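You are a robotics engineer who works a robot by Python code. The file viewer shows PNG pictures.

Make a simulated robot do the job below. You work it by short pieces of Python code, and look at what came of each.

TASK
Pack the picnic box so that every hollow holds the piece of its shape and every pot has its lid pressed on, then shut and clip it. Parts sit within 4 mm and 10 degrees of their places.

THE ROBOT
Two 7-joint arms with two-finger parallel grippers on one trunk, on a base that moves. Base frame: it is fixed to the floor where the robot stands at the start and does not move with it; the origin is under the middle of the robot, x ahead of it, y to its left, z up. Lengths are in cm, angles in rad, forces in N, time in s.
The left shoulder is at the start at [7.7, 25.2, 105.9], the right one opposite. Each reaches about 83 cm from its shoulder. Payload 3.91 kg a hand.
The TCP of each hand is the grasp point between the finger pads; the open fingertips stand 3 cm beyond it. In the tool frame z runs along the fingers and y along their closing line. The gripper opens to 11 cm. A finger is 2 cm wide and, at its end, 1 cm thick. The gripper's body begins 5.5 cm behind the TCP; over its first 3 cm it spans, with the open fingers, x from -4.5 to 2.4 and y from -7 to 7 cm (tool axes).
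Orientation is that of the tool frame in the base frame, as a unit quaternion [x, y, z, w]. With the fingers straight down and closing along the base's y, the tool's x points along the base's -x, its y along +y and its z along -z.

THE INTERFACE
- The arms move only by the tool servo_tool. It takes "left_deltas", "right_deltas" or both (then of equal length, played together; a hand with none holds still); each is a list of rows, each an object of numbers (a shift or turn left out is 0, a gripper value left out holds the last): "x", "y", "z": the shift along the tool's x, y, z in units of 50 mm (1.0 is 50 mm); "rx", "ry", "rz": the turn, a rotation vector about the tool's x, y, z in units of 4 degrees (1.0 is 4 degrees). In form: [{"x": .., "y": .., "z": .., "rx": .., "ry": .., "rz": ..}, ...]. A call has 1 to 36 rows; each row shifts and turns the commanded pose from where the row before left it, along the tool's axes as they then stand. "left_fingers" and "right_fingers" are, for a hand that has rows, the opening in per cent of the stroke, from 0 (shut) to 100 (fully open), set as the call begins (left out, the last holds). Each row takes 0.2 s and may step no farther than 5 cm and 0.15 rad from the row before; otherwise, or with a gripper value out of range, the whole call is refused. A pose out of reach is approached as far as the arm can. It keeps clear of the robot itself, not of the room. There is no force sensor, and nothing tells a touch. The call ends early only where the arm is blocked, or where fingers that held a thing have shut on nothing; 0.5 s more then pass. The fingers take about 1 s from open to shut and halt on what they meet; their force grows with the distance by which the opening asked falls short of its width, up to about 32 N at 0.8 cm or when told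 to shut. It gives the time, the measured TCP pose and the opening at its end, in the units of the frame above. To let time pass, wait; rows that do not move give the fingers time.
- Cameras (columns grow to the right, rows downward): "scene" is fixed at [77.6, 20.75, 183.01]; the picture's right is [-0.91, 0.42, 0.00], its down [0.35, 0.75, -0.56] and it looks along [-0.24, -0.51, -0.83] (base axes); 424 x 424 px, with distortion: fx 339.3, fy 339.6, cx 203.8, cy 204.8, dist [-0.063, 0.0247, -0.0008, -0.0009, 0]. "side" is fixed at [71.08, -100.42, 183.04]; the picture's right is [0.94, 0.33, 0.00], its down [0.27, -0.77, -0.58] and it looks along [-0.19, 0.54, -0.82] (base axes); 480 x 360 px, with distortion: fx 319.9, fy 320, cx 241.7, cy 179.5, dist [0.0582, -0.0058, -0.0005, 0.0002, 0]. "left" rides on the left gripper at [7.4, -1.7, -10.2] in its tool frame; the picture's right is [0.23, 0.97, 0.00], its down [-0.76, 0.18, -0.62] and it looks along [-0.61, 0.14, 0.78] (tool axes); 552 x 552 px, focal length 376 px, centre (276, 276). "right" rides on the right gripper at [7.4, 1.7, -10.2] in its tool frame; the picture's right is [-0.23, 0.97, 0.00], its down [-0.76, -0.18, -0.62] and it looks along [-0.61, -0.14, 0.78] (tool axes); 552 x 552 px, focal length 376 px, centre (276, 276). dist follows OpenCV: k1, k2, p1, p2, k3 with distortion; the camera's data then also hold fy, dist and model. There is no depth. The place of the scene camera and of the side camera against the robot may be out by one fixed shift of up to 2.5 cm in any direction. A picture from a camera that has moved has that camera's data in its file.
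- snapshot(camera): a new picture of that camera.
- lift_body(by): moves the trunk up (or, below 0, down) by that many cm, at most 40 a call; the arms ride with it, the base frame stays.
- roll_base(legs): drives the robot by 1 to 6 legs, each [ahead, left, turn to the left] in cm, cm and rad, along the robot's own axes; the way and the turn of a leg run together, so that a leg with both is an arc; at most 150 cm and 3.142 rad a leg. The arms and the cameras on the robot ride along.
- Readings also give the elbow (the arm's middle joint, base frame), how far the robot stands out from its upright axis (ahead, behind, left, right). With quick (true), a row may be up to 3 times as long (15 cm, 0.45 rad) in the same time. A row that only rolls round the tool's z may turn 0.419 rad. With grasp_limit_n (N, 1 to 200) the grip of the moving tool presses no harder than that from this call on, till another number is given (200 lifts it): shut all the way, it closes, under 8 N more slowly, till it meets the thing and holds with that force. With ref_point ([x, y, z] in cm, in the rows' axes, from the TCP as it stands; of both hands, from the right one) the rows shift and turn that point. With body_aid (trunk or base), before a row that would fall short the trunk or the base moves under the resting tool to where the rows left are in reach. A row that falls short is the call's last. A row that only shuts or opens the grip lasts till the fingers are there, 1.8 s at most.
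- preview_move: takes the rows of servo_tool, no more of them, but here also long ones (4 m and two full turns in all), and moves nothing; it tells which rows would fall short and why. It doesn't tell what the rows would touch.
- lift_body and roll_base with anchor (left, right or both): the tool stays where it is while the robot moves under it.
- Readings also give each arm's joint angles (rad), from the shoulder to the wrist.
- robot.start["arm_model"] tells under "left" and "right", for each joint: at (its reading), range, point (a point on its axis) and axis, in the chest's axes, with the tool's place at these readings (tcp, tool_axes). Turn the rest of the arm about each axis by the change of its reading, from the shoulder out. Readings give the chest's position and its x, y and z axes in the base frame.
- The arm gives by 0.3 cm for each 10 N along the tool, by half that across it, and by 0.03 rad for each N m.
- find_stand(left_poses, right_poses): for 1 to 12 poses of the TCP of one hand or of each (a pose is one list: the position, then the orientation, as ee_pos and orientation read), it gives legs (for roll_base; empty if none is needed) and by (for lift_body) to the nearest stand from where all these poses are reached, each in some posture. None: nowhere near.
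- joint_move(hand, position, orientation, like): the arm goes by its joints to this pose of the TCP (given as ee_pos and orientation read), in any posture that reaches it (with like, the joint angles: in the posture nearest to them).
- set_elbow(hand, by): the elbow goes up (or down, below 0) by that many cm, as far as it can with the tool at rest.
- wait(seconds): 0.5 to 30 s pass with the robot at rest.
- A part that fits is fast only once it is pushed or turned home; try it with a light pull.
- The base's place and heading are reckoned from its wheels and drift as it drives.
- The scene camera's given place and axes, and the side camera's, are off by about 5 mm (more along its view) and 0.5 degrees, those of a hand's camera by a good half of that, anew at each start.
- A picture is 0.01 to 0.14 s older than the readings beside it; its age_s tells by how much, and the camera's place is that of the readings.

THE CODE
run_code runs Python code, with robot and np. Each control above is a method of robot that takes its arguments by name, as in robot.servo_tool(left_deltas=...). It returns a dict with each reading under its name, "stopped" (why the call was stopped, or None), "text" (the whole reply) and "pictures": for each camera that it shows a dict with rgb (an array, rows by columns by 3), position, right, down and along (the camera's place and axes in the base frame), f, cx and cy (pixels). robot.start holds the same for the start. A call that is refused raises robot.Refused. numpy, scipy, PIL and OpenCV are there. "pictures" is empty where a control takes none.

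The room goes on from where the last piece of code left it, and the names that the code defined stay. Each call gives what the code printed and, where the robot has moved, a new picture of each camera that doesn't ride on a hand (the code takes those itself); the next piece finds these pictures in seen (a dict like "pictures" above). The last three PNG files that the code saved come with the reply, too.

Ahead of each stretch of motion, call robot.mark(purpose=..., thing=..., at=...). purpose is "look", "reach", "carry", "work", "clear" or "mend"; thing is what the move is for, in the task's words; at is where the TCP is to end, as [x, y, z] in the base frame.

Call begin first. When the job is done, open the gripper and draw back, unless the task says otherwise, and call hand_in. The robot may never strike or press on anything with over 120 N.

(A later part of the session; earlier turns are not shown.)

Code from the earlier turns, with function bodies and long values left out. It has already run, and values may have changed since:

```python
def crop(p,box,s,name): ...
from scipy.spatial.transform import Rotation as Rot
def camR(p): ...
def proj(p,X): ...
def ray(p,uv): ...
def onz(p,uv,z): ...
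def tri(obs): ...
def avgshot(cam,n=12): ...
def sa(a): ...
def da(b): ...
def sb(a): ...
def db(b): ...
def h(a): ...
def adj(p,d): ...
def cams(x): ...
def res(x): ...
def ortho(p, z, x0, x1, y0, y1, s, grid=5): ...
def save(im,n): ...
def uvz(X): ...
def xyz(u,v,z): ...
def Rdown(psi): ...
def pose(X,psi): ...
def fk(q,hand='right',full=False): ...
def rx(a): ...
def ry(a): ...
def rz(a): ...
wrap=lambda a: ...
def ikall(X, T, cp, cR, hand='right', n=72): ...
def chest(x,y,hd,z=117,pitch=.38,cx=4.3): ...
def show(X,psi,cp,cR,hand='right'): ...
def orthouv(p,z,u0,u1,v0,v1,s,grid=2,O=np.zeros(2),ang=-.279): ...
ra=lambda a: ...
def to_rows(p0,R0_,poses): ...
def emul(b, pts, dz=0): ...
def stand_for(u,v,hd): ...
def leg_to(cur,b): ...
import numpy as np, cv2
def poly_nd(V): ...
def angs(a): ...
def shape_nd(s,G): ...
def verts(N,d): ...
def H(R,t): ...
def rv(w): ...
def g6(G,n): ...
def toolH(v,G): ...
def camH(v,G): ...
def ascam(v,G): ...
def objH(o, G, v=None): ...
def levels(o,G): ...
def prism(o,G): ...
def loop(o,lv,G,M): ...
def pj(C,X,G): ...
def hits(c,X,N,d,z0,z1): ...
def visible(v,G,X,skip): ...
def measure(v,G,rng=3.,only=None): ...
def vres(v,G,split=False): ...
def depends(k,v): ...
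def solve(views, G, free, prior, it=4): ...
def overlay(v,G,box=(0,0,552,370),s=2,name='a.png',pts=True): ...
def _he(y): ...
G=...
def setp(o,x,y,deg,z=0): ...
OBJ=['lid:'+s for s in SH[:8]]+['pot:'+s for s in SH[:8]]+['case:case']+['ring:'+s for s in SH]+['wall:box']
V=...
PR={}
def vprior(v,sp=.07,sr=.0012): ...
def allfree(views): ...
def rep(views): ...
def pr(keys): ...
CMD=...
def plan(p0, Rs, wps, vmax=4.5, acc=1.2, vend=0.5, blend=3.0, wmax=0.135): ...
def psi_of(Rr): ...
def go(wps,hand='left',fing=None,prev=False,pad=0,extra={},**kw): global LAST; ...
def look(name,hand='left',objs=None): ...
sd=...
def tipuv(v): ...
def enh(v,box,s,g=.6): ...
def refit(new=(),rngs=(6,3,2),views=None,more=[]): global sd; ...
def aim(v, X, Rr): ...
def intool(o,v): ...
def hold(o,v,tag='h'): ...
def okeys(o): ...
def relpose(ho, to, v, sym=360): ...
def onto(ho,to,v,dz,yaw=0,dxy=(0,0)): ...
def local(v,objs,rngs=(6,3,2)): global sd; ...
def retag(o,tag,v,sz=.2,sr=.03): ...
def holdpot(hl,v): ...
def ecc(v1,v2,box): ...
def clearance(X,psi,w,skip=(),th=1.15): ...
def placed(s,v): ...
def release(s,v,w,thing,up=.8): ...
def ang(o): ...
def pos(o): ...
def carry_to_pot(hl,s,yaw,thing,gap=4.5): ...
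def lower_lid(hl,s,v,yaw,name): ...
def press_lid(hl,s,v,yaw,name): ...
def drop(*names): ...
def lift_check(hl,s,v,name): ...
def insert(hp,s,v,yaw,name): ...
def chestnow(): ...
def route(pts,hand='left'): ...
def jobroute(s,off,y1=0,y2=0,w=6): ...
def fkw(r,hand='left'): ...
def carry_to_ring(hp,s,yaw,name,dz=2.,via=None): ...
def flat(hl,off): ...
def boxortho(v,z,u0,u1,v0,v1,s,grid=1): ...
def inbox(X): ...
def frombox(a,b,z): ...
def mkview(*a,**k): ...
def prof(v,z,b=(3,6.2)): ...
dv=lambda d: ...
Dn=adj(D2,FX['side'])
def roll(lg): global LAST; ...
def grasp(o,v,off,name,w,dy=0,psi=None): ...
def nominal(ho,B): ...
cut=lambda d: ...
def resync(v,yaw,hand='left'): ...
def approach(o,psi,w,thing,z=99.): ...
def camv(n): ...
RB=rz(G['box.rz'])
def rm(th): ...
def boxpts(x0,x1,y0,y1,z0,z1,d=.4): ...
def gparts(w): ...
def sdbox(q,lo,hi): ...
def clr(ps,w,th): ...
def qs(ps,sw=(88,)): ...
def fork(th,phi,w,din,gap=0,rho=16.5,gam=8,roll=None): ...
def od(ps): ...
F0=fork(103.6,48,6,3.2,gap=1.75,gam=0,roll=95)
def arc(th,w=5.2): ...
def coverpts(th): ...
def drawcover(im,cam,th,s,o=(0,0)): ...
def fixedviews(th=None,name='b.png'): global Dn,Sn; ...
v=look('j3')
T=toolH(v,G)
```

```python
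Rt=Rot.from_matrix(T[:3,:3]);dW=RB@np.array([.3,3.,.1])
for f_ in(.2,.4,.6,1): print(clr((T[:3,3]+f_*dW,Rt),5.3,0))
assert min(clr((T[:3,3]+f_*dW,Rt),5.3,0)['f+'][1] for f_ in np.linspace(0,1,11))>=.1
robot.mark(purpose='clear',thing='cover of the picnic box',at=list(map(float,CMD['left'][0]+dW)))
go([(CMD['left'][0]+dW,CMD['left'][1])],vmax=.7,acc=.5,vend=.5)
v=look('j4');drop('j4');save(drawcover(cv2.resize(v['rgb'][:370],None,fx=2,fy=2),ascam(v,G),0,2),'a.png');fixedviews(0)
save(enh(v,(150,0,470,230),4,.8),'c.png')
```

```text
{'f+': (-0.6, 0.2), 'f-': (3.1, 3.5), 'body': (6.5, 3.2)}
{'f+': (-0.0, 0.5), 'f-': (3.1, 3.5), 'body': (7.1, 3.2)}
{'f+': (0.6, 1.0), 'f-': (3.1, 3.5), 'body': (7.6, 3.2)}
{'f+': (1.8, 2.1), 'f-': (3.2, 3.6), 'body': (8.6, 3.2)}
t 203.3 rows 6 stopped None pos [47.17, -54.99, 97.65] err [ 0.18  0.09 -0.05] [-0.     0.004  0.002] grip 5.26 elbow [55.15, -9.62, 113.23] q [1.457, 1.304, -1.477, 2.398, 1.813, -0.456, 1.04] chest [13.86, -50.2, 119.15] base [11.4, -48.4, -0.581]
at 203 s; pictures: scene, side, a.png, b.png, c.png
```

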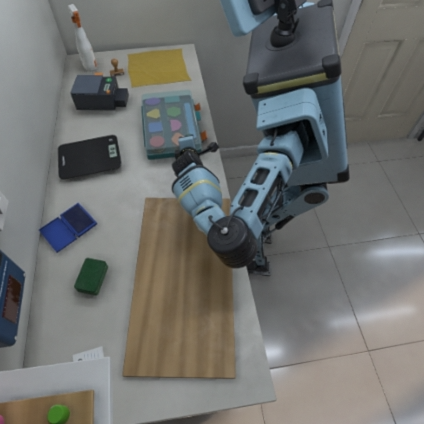

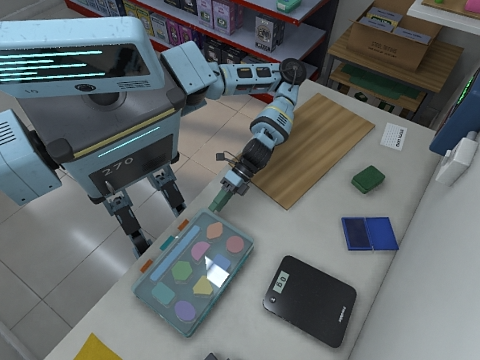

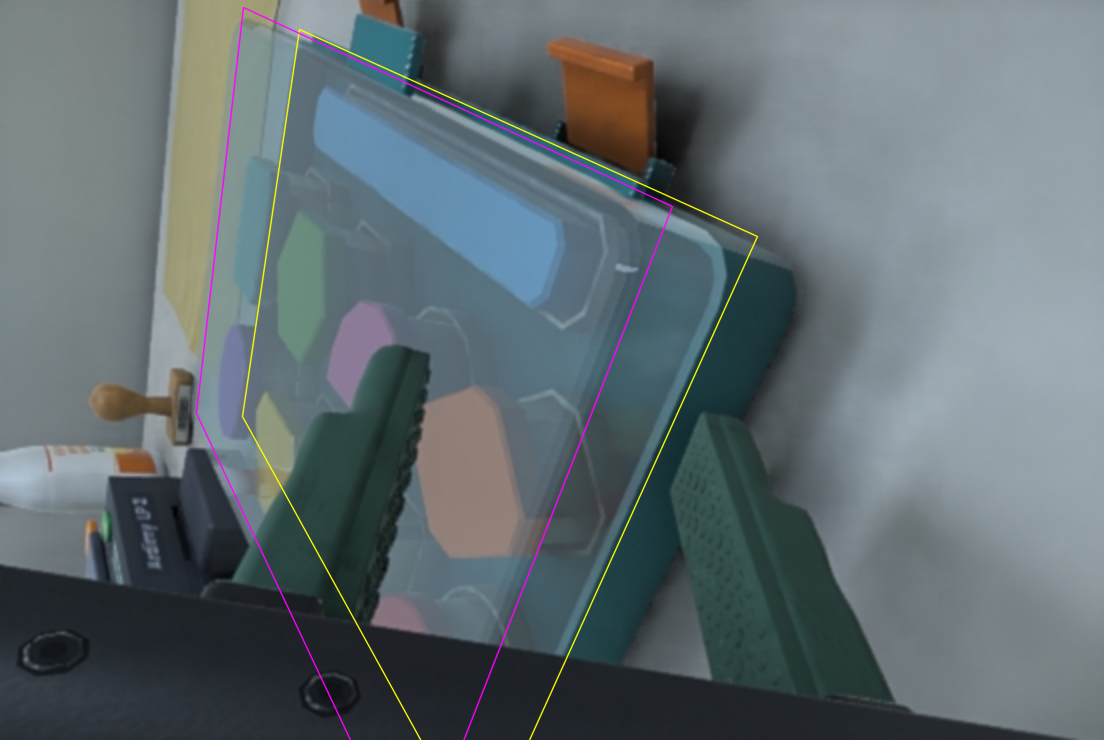

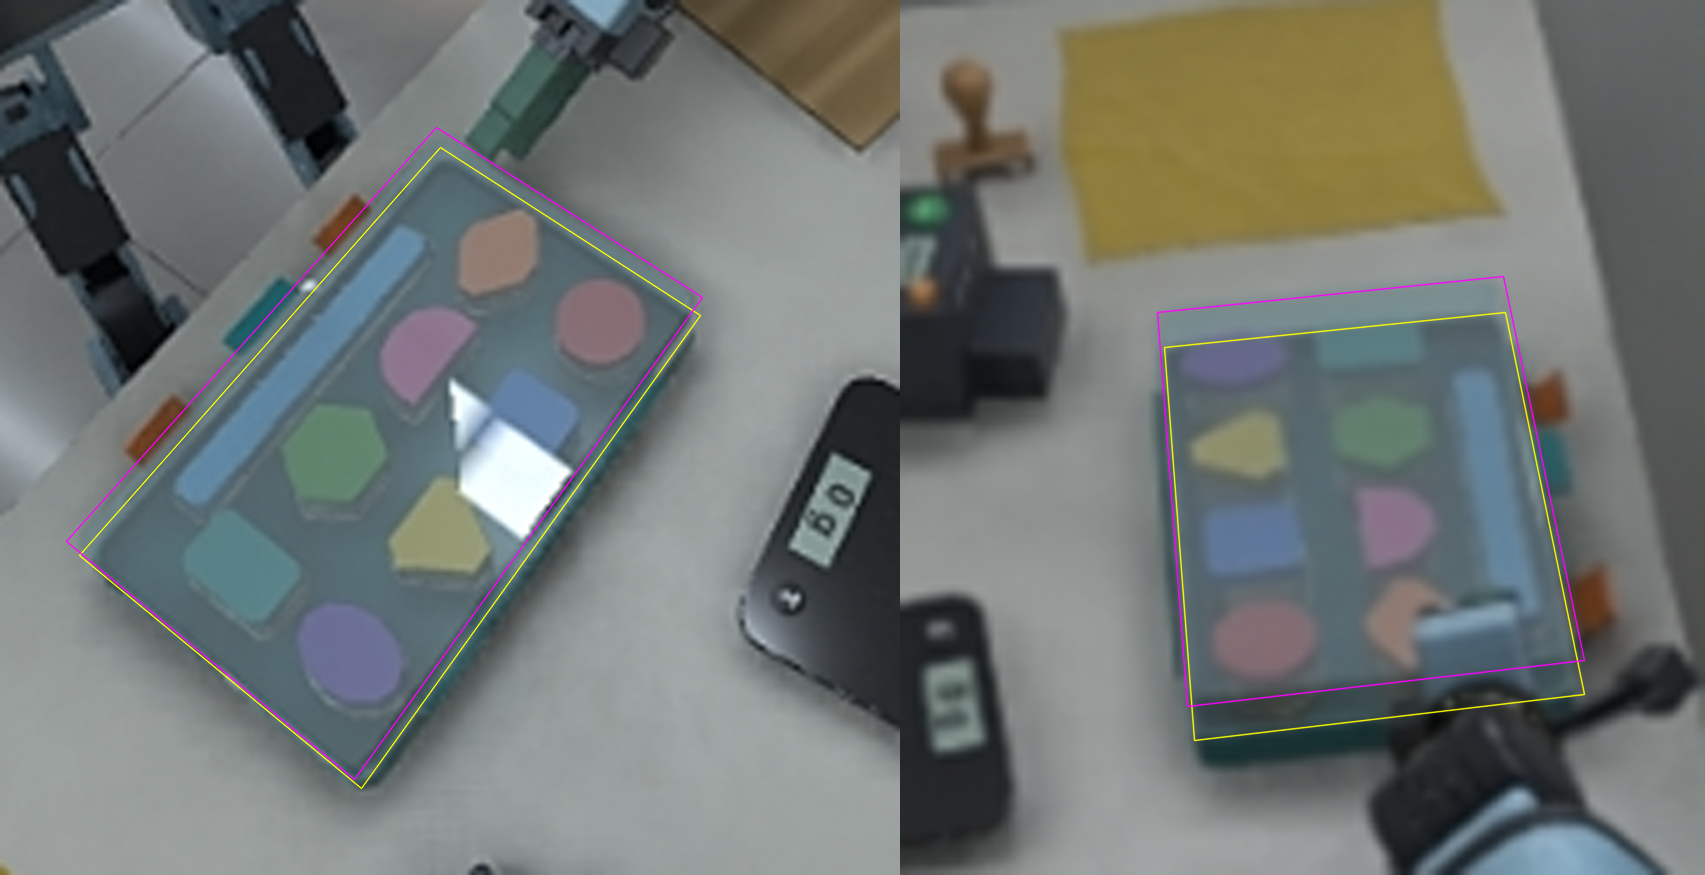

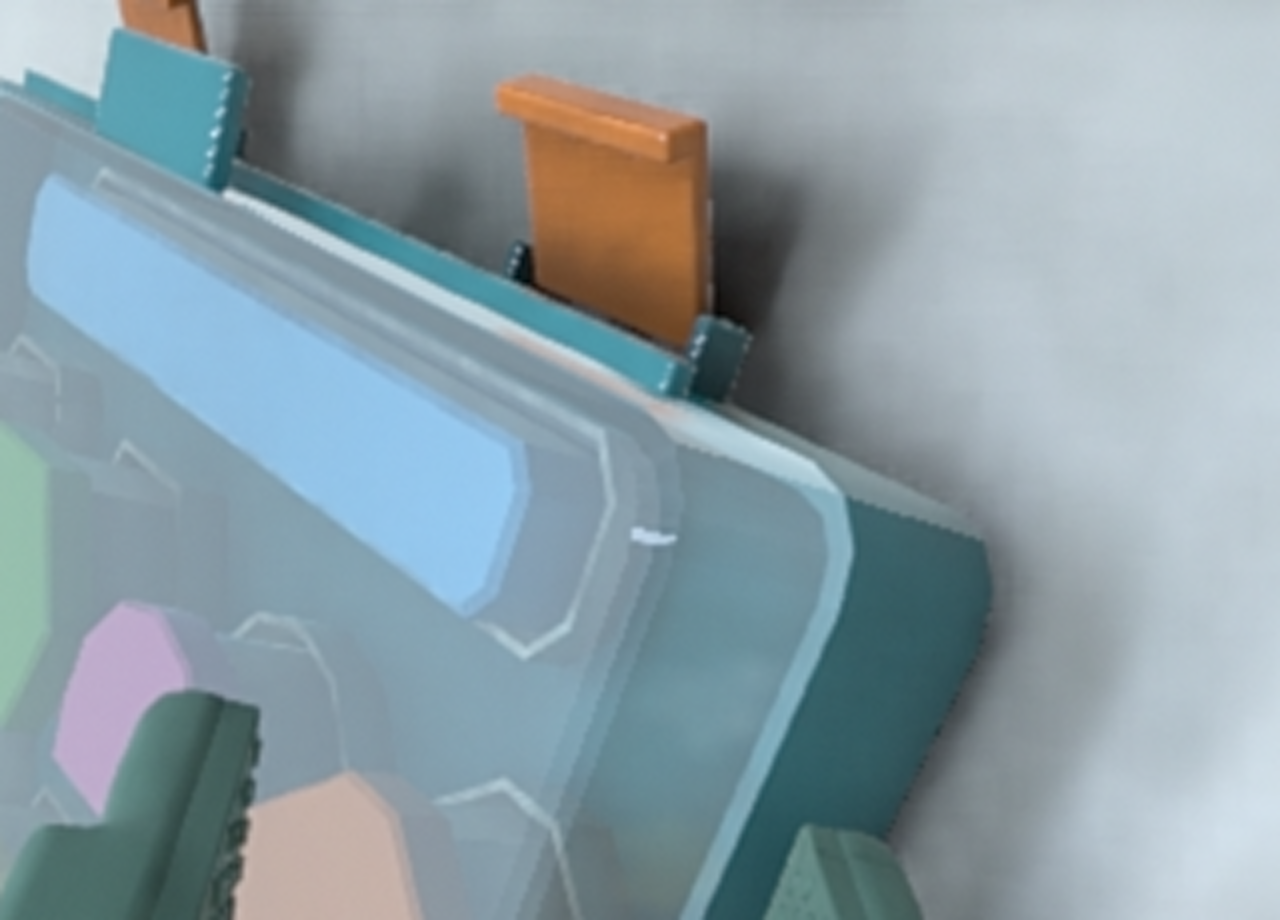

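```python
c4=lambda a:(2*(150+a[0]/4),2*a[1]/4)
for nm,obs in [('tip outer +b',[('j4',c4((707,121))),('j3',(725,96)),('j2',(1056,259)),('c7',(848,614)),('L2',(910,133))]),('hook top +b',[('j4',c4((668,130))),('j3',(703,101)),('c7',(841,609))]),('hook top -b',[('j4',c4((497,88))),('j3',(602,73)),('c7',(906,504))]),('plate root +b',[('j3',(716,203)),('j2',(991,310))]),('lug +b outer top',[('j4',c4((714,320))),('j3',(722,202)),('j2',(998,310)),('L2',(900,170))])]:
    X,e=tri([(camv(n),h(u)) for n,u in obs]);print(nm,inbox(X),e)
def atb(cam,uv,b):
    c_=inbox(cam['position']);d=ray(cam,uv)[0]@RB;return c_+d*(b-c_[1])/d[1]
for nm,uv,b in[('ledge top',(678,358),12),('ledge bot',(693,365),12),('tab top',(230,66),2.7),('tab bot',(248,70),2.7),('box foot',(988,560),15.2),('plate low out',(712,300),9.95),('lug bot',(752,335),10.4),('lug top',(714,319),10.4)]: print(nm,atb(camv('j4'),h(c4(uv)),b))
PS=np.degrees(G['box.rz'])
def clippose(af,b,zt): return (frombox(af-.95,b,zt+3),Rdown(PS))
c,Rc=CMD['left'];up=(c+RB@np.array([-1,0,5.]),Rc);ab=clippose(-13.6,7.9,97);dn=clippose(-13.6,7.9,91.1)
for p_ in plan(c,Rc,[up,ab,dn],blend=3)[::2]: print(inbox(p_[0]).round(1),clr(p_,5.3,0),clr(p_,0,0)['f+'],qs(p_))
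print(robot.preview_move(left_deltas=to_rows(c,Rc,[up,ab,dn,clippose(-10.6,7.9,92.8),clippose(-13.8,7.9,92.8),clippose(-13.8,-7.9,91),clippose(-10.6,-7.9,92.8),clippose(-13,-7.9,93),clippose(-13,-7.9,105)]))['text'])
```

```text
tip outer +b [-12.626   9.943  92.421] [array([-0.6, -1.3]), array([-1.1,  0.9]), array([1.1, 1.2]), array([ 0.3, -1. ]), array([-0. ,  0.2])]
hook top +b [-12.336   9.707  92.651] [array([0.4, 0.8]), array([-0.1,  3. ]), array([2.5, 0.6])]
hook top -b [-12.28    5.73   92.594] [array([0.9, 0.6]), array([-0.5,  2.5]), array([2.6, 0.6])]
plate root +b [-10.658   9.935  91.332] [array([0.3, 1.2]), array([ 0.5, -0.8])]
lug +b outer top [-10.738  10.166  91.424] [array([-0.4, -1.5]), array([-0. ,  0.9]), array([0.3, 0.6]), array([-0.3,  0.2])]
ledge top [-10.201  12.     93.249]
ledge bot [-10.187  12.     93.001]
tab top [-11.356   2.7    95.101]
tab bot [-11.398   2.7    94.826]
box foot [-9.487 15.2   90.594]
plate low out [-10.881   9.95   91.331]
lug bot [-10.683  10.4    90.874]
lug top [-10.692  10.4    91.573]
[-5.8 18.2 98.5] {'f+': (1.5, 2.2), 'f-': (3.9, 4.4), 'body': (8.8, 4.0)} (1.0, 2.2) [([1.43, 1.31, -1.43, 2.42, 1.78, -0.48, 1.1], 113)]
[ -6.8  17.9 102.3] {'f+': (2.9, 4.4), 'f-': (7.6, 8.2), 'body': (10.7, 8.1)} (4.5, 5.4) [([1.69, 1.32, -1.55, 2.5, 1.75, -0.52, 1.28], 115)]
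[ -8.7  15.5 102. ] {'f+': (2.1, 4.6), 'f-': (6.4, 7.6), 'body': (10.0, 10.0)} (3.8, 5.6) []
[-10.6  13.  101.3] {'f+': (1.7, 4.2), 'f-': (4.8, 6.8), 'body': (9.5, 10.2)} (2.9, 5.5) []
[-12.6  10.5 100.7] {'f+': (2.3, 4.8), 'f-': (3.6, 5.6), 'body': (9.4, 10.6)} (2.8, 4.8) [([2.0, 0.54, -1.59, 2.42, 1.48, -1.31, 2.22], 119)]
[-14.3   8.2  99.7] {'f+': (3.5, 4.9), 'f-': (3.6, 5.0), 'body': (9.9, 11.3)} (3.5, 4.9) [([1.99, 0.3, -1.59, 2.28, 1.57, -1.51, 2.3], 119)]
[-14.5   7.9  95.8] {'f+': (3.4, 2.0), 'f-': (3.4, 2.0), 'body': (6.2, 8.2)} (3.4, 2.0) [([1.93, 0.26, -1.68, 2.24, 1.48, -1.5, 2.3], 117)]
[-14.5   7.9  94.1] {'f+': (3.4, 0.3), 'f-': (3.4, 0.3), 'body': (4.4, 6.5)} (3.4, 0.3) [([1.9, 0.26, -1.71, 2.24, 1.44, -1.48, 2.3], 116)]
left hand would fall short: row 2 (row 2: joint 4 at its end (1 is at the shoulder); short by 11.5 cm and 0.908 rad; another posture of the arm reaches the last pose; with body_aid the robot looks for a place from which the rows are in reach)
at 203 s; pictures: scene, side
```

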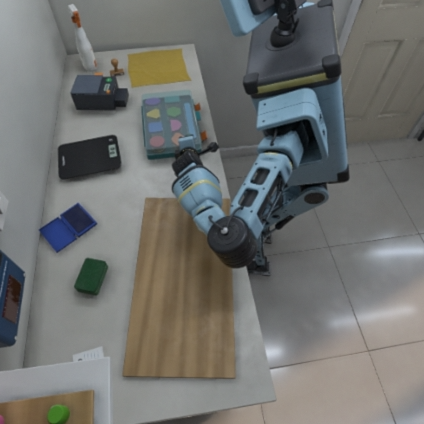

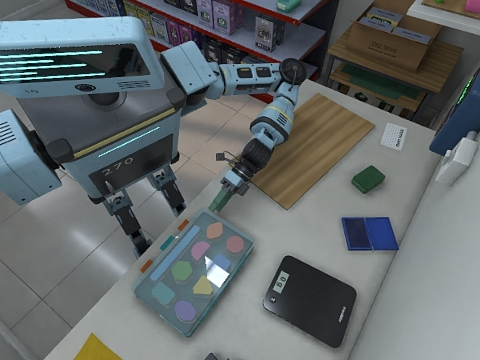

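```python
ab=clippose(-13.3,7.9,97);dn=clippose(-13.3,7.9,91.15)
up=(frombox(-5.5,17.5,101.5),Rc);mid=(frombox(-8,10.5,101.7),Rc*Rot.from_rotvec(.62*(Rc.inv()*ab[1]).as_rotvec()))
pp_=plan(c,Rc,[up,mid,ab,dn],blend=2.5)
print(min(min(x[0] for x in clr(p_,w_,0).values()) for p_ in pp_ for w_ in(5.3,2.5,0)),max((qs(p_) or [([0,0,0,9],0)])[0][0][3] for p_ in pp_))
robot.mark(purpose='reach',thing='left clip',at=list(map(float,dn[0])))
go([od(up),od(mid),od(ab),od(dn)],blend=2.5,vend=.25,fing=0)
v=look('k1');drop('k1')
def clipview(v,name='a.png'):
    im=enh(v,(0,0,552,370),2,.8).copy();cam=ascam(v,G)
    for b0 in(7.9,-7.9):
        for a_,z_,col in[(-12.63,92.35,(255,255,0)),(-10.55,93.7,(255,0,255))]:
            for b_ in(b0-2,b0+2): cv2.circle(im,tuple(map(int,proj(cam,frombox(a_,b_,z_))[0]*2)),3,col,-1)
    for z_,a_ in[(90.57,-9.85),(93.25,-10.2)]:
        for b_ in np.arange(-12,12.1,1): cv2.circle(im,tuple(map(int,proj(cam,frombox(a_,b_,z_))[0]*2)),2,(255,0,0),-1)
    save(im,name);print('finger face',inbox((toolH(v,G)@[-.95,0,3,1])[:3]))
clipview(v);fixedviews()
```

```text
0.8 2.47
t 206.5 rows 15 stopped None pos [35.86, -62.54, 94.31] err [0.22 0.2  0.08] [0.001 0.004 0.002] grip 0.0 elbow [59.85, -43.71, 117.25] q [1.937, 0.262, -1.737, 2.238, 1.459, -1.442, 2.299] chest [13.86, -50.21, 119.16] base [11.4, -48.4, -0.581]
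finger face [-13.355   8.11   91.359]
at 206 s; pictures: scene, side, a.png, b.png
```

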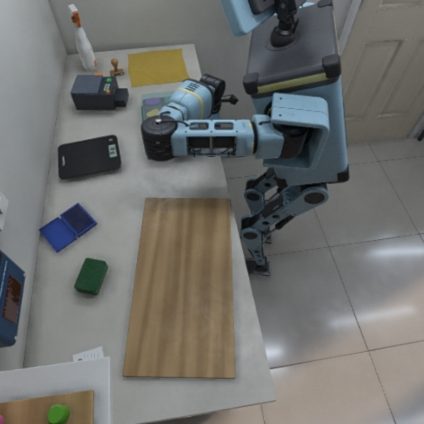

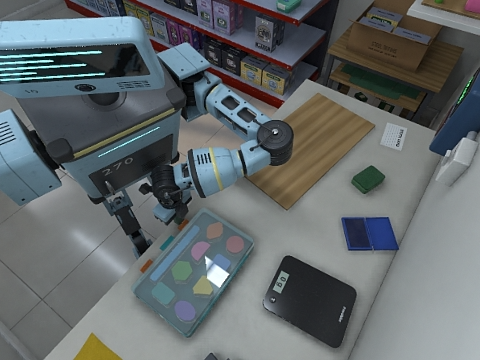

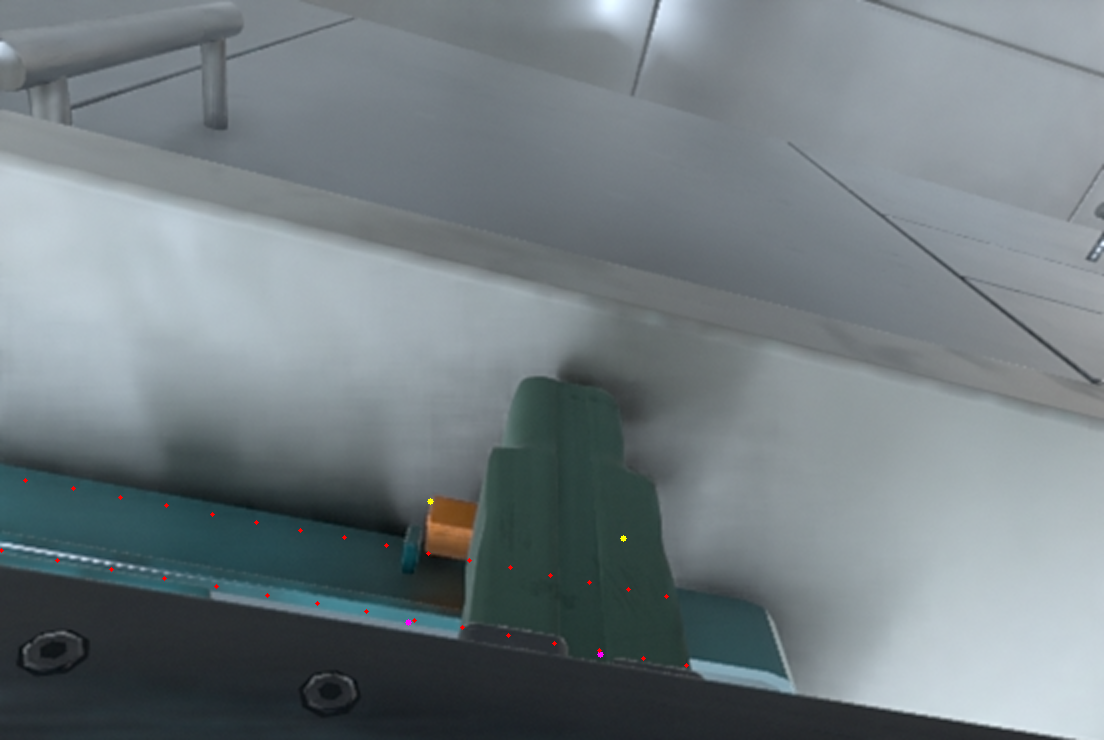

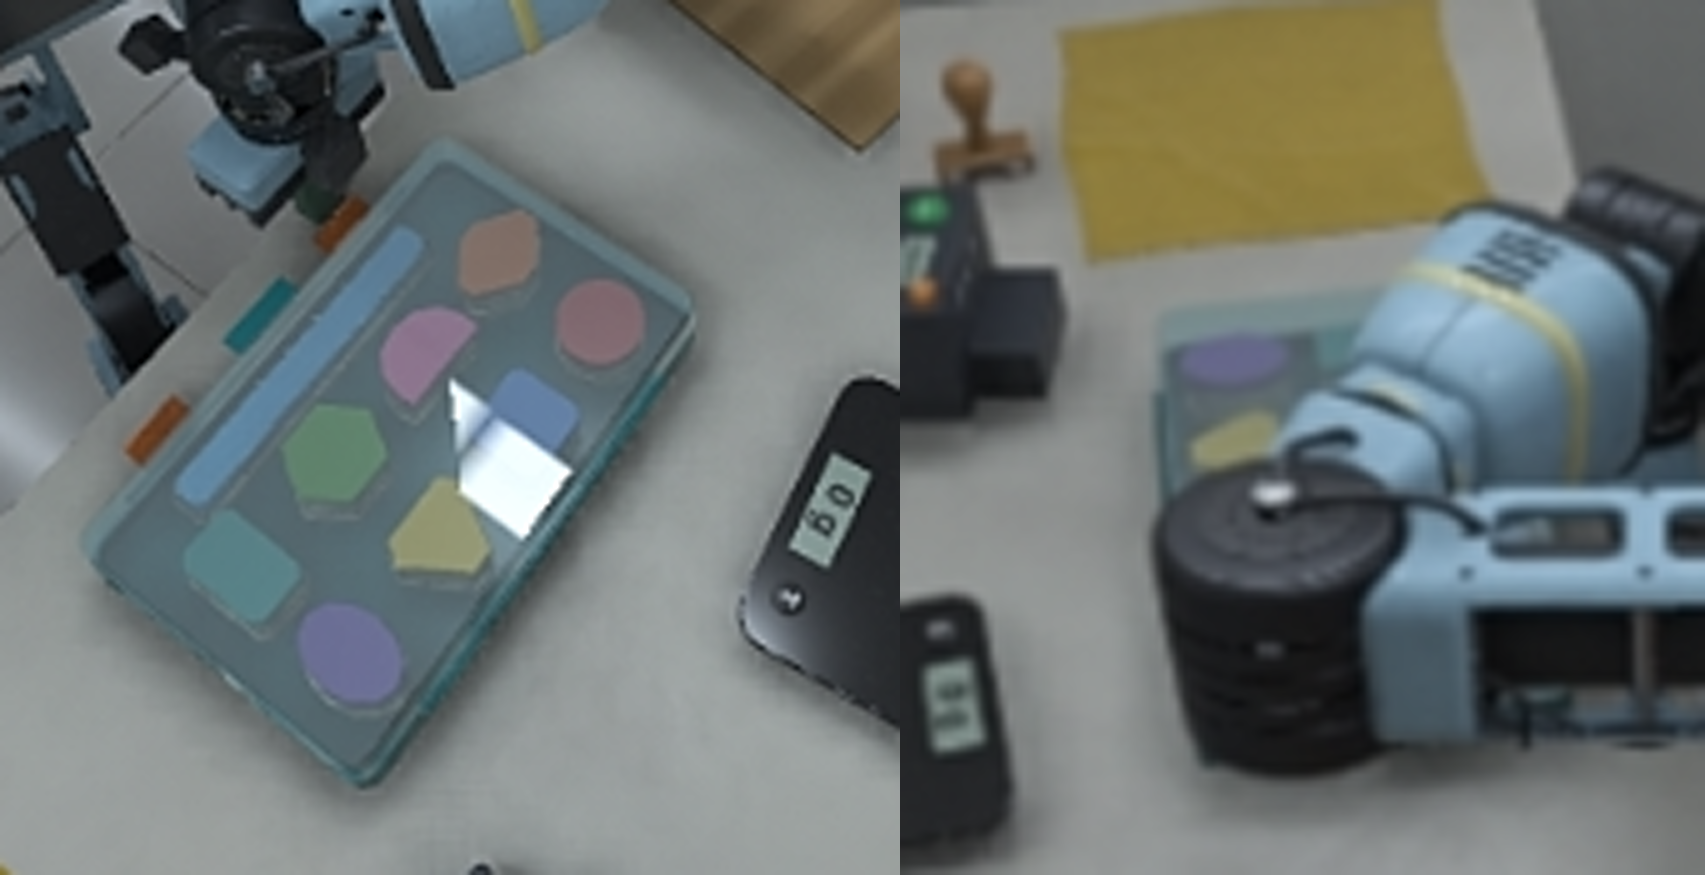

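```python
Dref=Dn
cur=np.array([-13.25,8.1,91.25]);c0=CMD['left'][0].copy();R0_=CMD['left'][1]
def face(a,b,z): return (c0+RB@(np.array([a,b,z])-cur),R0_)
ARC=[(-12.8,91.05),(-12.2,91.95),(-11.7,92.4),(-11.2,92.62),(-10.5,92.7)]
robot.mark(purpose='work',thing='left clip',at=list(map(float,face(-10.5,7.9,92.7)[0])))
go([face(a,7.95,z) for a,z in ARC],vmax=.45,acc=.4,vend=.25,blend=.25)
v=look('k2');drop('k2');clipview(v);fixedviews()
def boxshift():
    out=[]
    for bx,c_ in[((172,297,200,326),(5.9,-11.3,94.7)),((222,232,248,258),(5.9,11.3,94.7)),((148,278,180,308),(-1.8,-11.3,94.7))]:
        try:
            cc,d=ecc(dv(Dref),dv(Dn),bx);X=frombox(*c_);out.append((cc,(inbox(onz(Dn,proj(Dn,X)[0]+d,94.7)[0])-c_)[:2].round(2)))
        except Exception as e: out.append(None)
    print('box shift',out)
boxshift()
```

```text
t 208.6 rows 9 stopped None pos [38.32, -63.42, 95.75] err [0.07 0.2  0.07] [ 0.001  0.006 -0.002] grip 0.0 elbow [60.61, -41.99, 118.74] q [1.976, 0.304, -1.716, 2.189, 1.517, -1.44, 2.199] chest [13.82, -50.19, 119.12] base [11.39, -48.39, -0.581]
finger face [-10.762   7.905  92.705]
box shift [(0.999, array([0.  , 0.01])), (0.965, array([ 0.02, -0.03])), (0.995, array([ 0., -0.]))]
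at 209 s; pictures: scene, side, a.png, b.png
```

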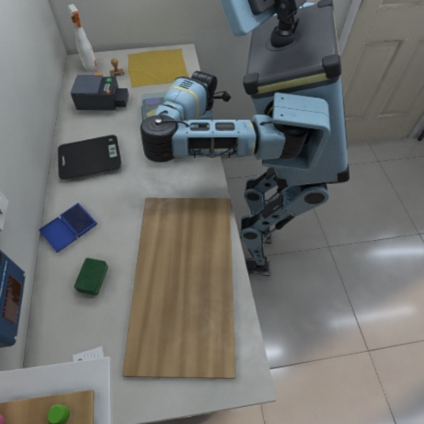

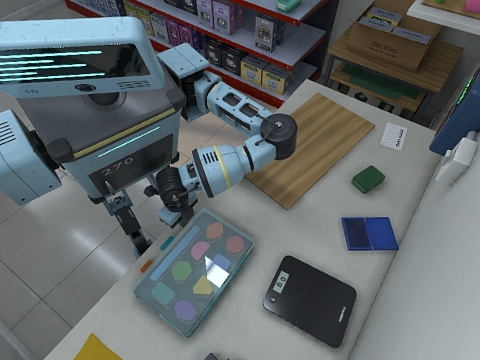

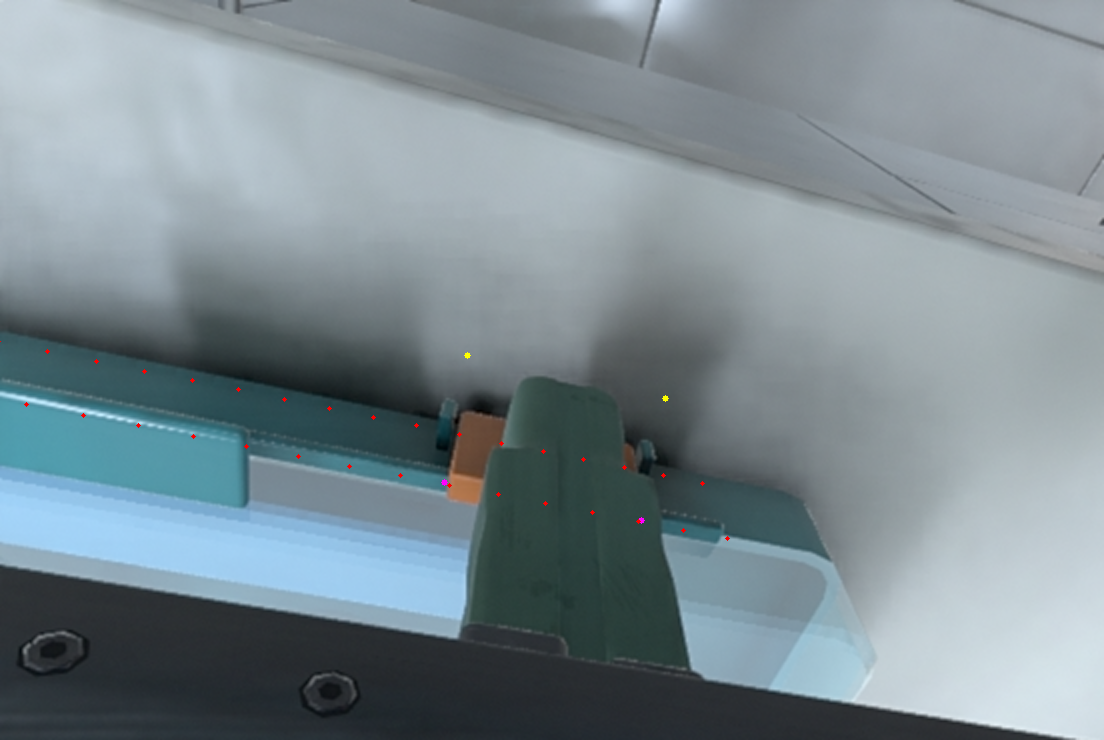

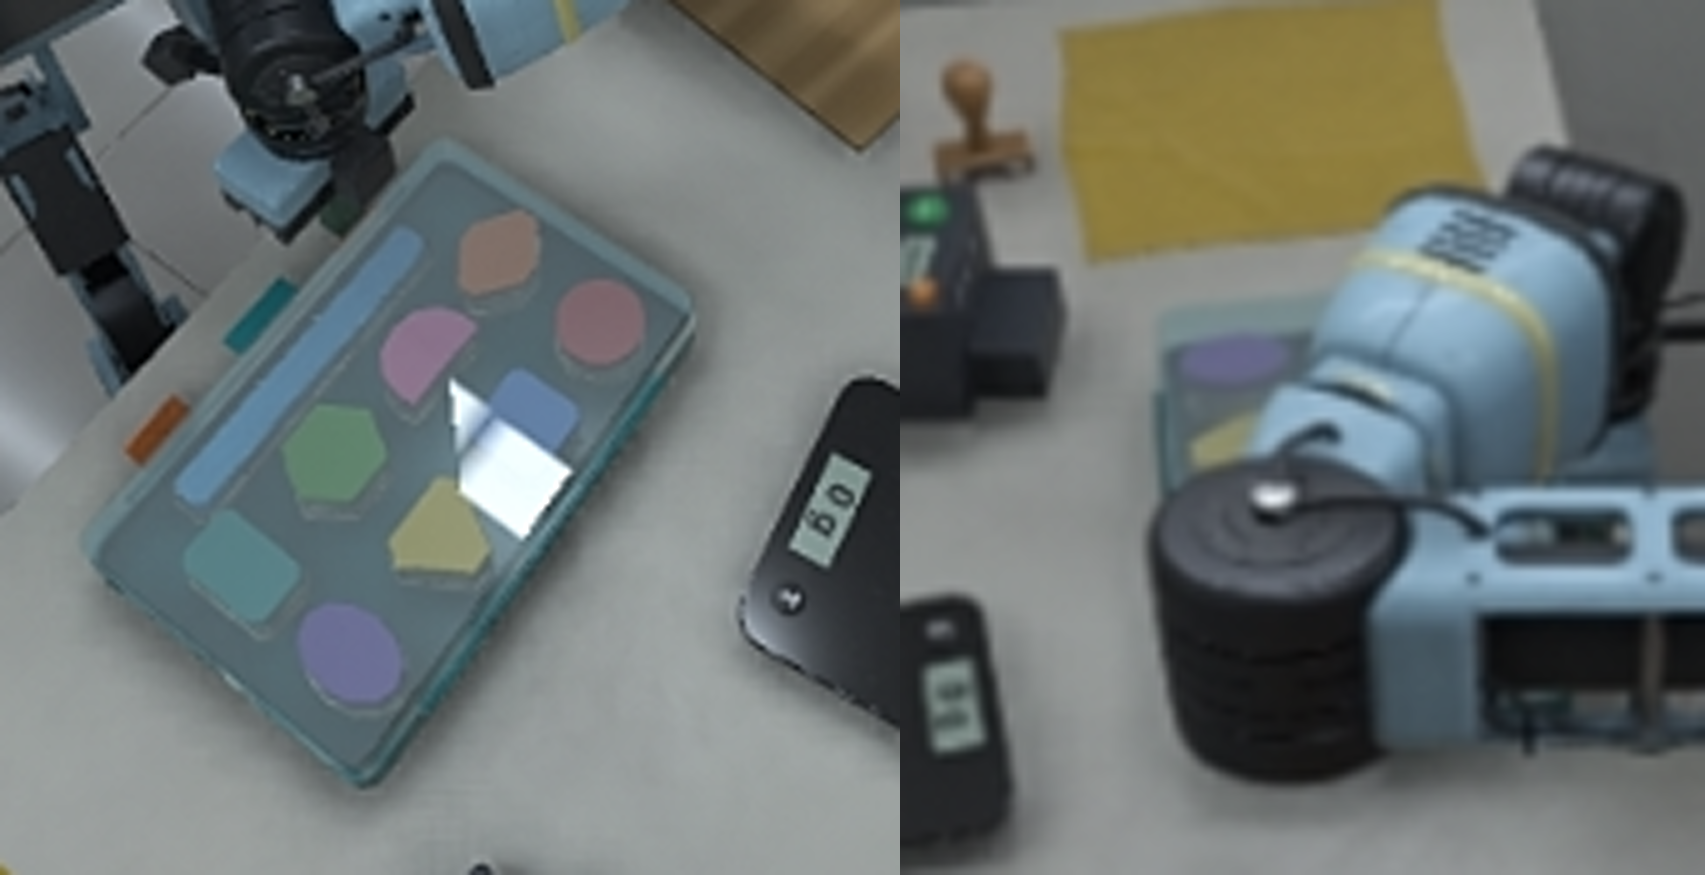

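```python
save(enh(v,(195,185,275,270),12,.8),'a.png')
print(inbox(camH(v,G)[:3,3]))
```

```text
[-18.839   6.083 106.086]
at 209 s; pictures: a.png
```

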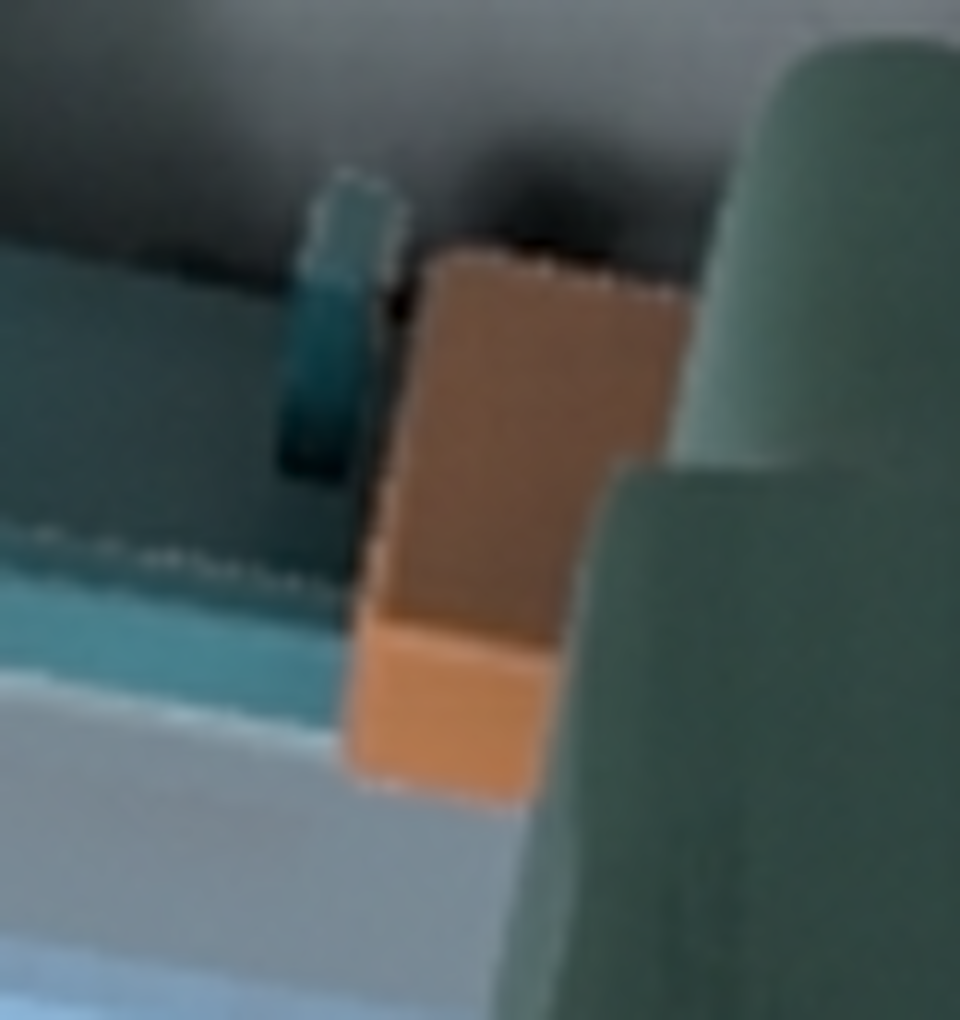

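```python
z12=lambda a:(195+a[0]/12,185+a[1]/12);cam=ascam(v,G)
for nm,a,zs in[('clip bottom',(450,250),[91.0,91.2]),('clip top outer',(385,618),[93.55,93.7]),('hook tip',(365,785),[93.55,93.7]),('ledge top outer',(335,633),[93.25]),('ledge top inner',(325,735),[93.25]),('lug bottom outer',(355,175),[90.87]),('lug top outer',(335,283),[91.55]),('lug top at wall',(315,478),[91.55]),('foot',(150,272),[90.57])]:
    print(nm,[inbox(onz(cam,z12(a),z_)[0]).round(2) for z_ in zs])
```

```text
clip bottom [array([-10.7 ,   6.03,  91.  ]), array([-10.81,   6.03,  91.2 ])]
clip top outer [array([-10.71,   6.04,  93.55]), array([-10.81,   6.04,  93.7 ])]
hook tip [array([-10.04,   6.08,  93.55]), array([-10.15,   6.08,  93.7 ])]
ledge top outer [array([-10.42,   5.89,  93.25])]
ledge top inner [array([-10.  ,   5.91,  93.25])]
lug bottom outer [array([-10.85,   5.64,  90.87])]
lug top outer [array([-10.77,   5.65,  91.55])]
lug top at wall [array([-9.96,  5.69, 91.55])]
foot [array([-10.12,   4.93,  90.57])]
at 209 s; pictures: none, as the robot has not moved
```

```python
k2=v
go([face(-10.27,7.95,92.7)],vmax=.15,acc=.2,vend=.12)
v=look('k3');drop('k3');fixedviews();boxshift();clipview(v)
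print('clip',ecc(k2,v,(222,228,240,256)),'lug',ecc(k2,v,(212,195,229,228)),'tab',ecc(k2,v,(90,200,150,262)))
save(np.hstack([enh(w,(195,185,275,270),8,.8) for w in(k2,v)]),'a.png')
```

```text
t 209.1 rows 2 stopped None pos [38.33, -63.43, 95.76] err [-0.14  0.25  0.08] [ 0.004  0.014 -0.002] grip 0.0 elbow [60.3, -42.05, 118.63] q [1.974, 0.305, -1.716, 2.185, 1.52, -1.438, 2.192] chest [13.8, -50.18, 119.19] base [11.39, -48.4, -0.581]
box shift [(0.995, array([0.01, 0.  ])), (0.948, array([ 0.01, -0.03])), (0.997, array([ 0.  , -0.01]))]
finger face [-10.742   7.822  92.804]
clip (0.998, array([0.042, 0.01 ], dtype=float32)) lug (0.991, array([0.016, 0.207], dtype=float32)) tab (0.998, array([0.054, 0.119], dtype=float32))
at 209 s; pictures: scene, side, b.png, a.png
```

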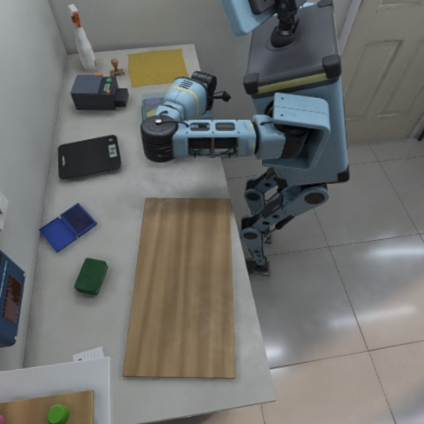

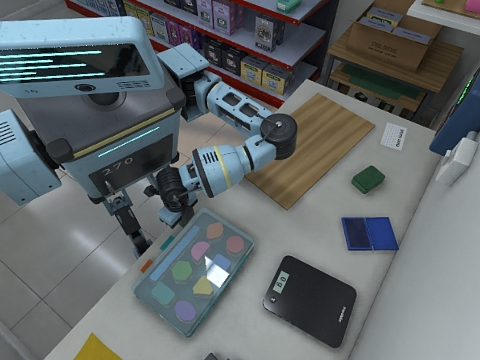

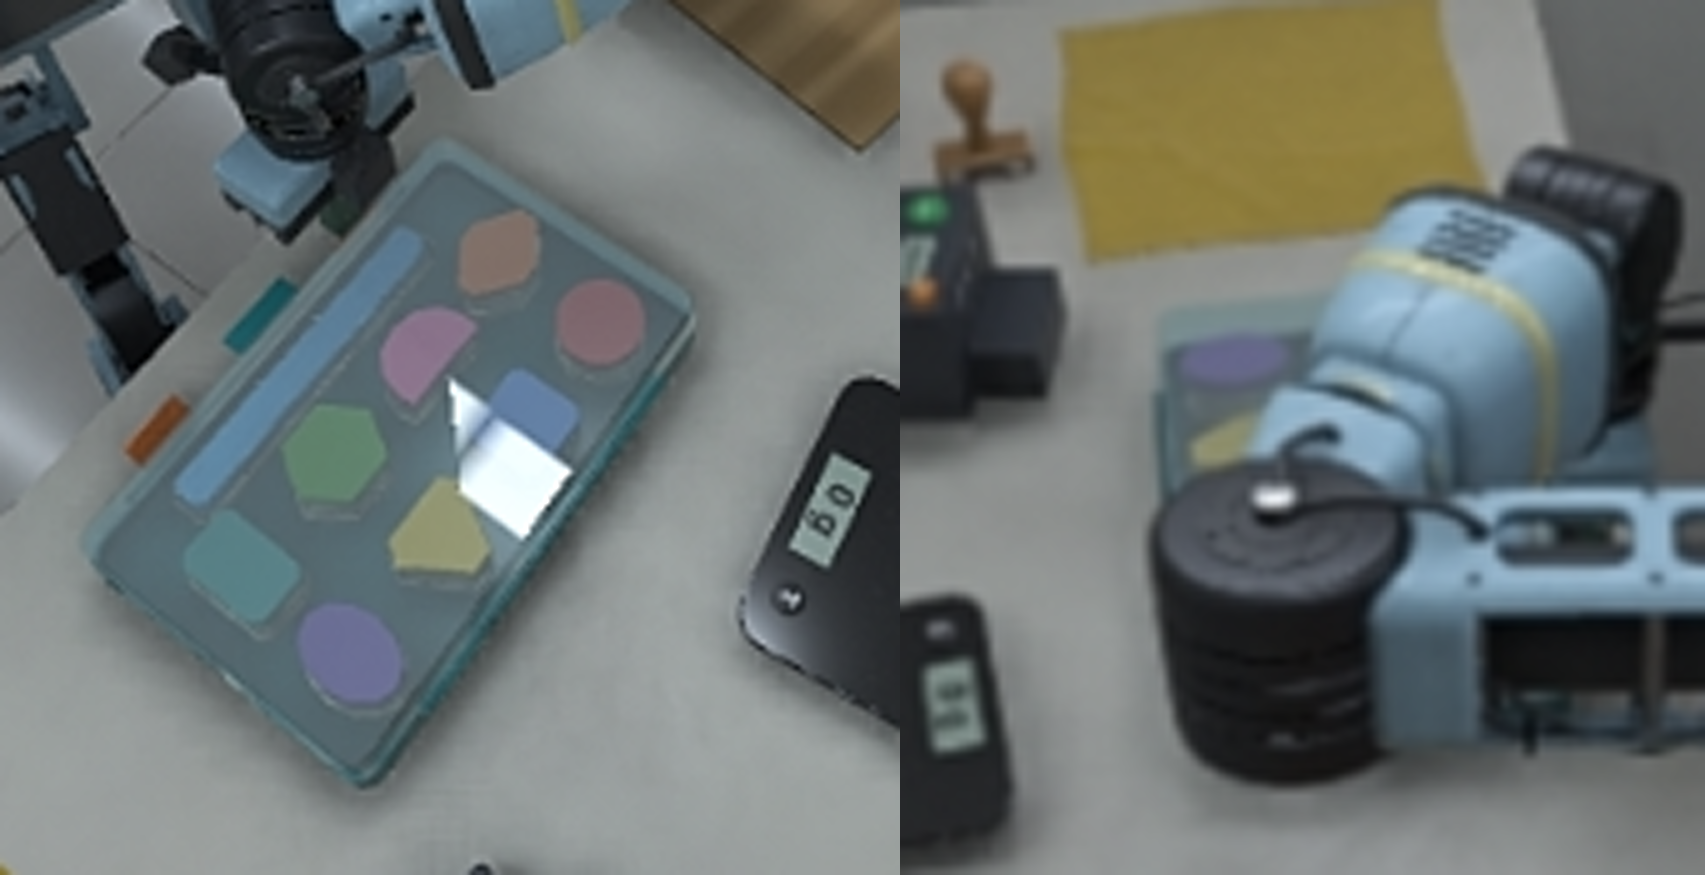

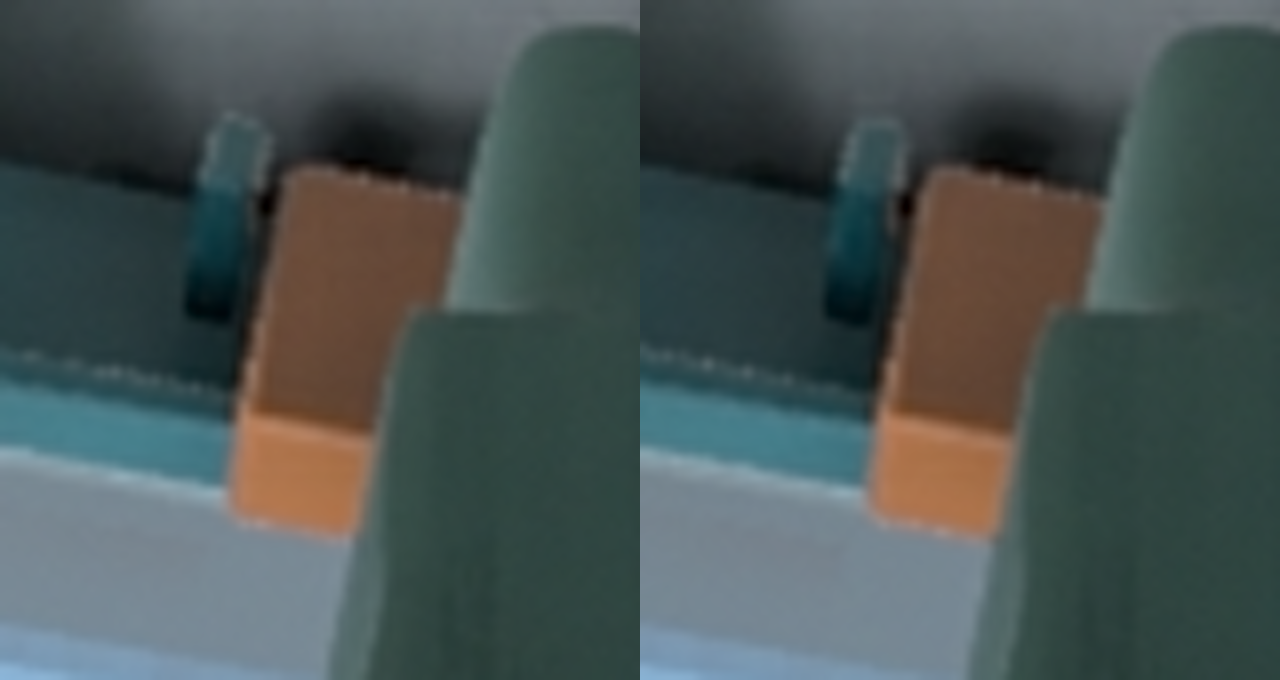

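```python
robot.mark(purpose='reach',thing='right clip',at=list(map(float,face(-13.3,-7.9,91.15)[0])))
go([face(-13.6,7.3,92.7),face(-13.6,-6.5,91.5),face(-13.3,-7.9,91.2)],vmax=3.,blend=1.2,vend=.3)
v=look('k4');drop('k4');clipview(v);fixedviews();boxshift()
```

```text
t 211.5 rows 10 stopped None pos [31.51, -77.9, 94.31] err [0.18 0.25 0.13] [0.001 0.006 0.004] grip 0.0 elbow [51.74, -55.0, 116.78] q [1.916, -0.161, -1.689, 1.639, 1.532, -1.456, 2.117] chest [13.88, -50.2, 119.13] base [11.4, -48.4, -0.581]
finger face [-13.414  -7.918  91.343]
box shift [(0.998, array([-0.,  0.])), (0.828, array([ 0.06, -0.08])), (0.965, array([ 0.01, -0.02]))]
at 212 s; pictures: scene, side, a.png, b.png
```

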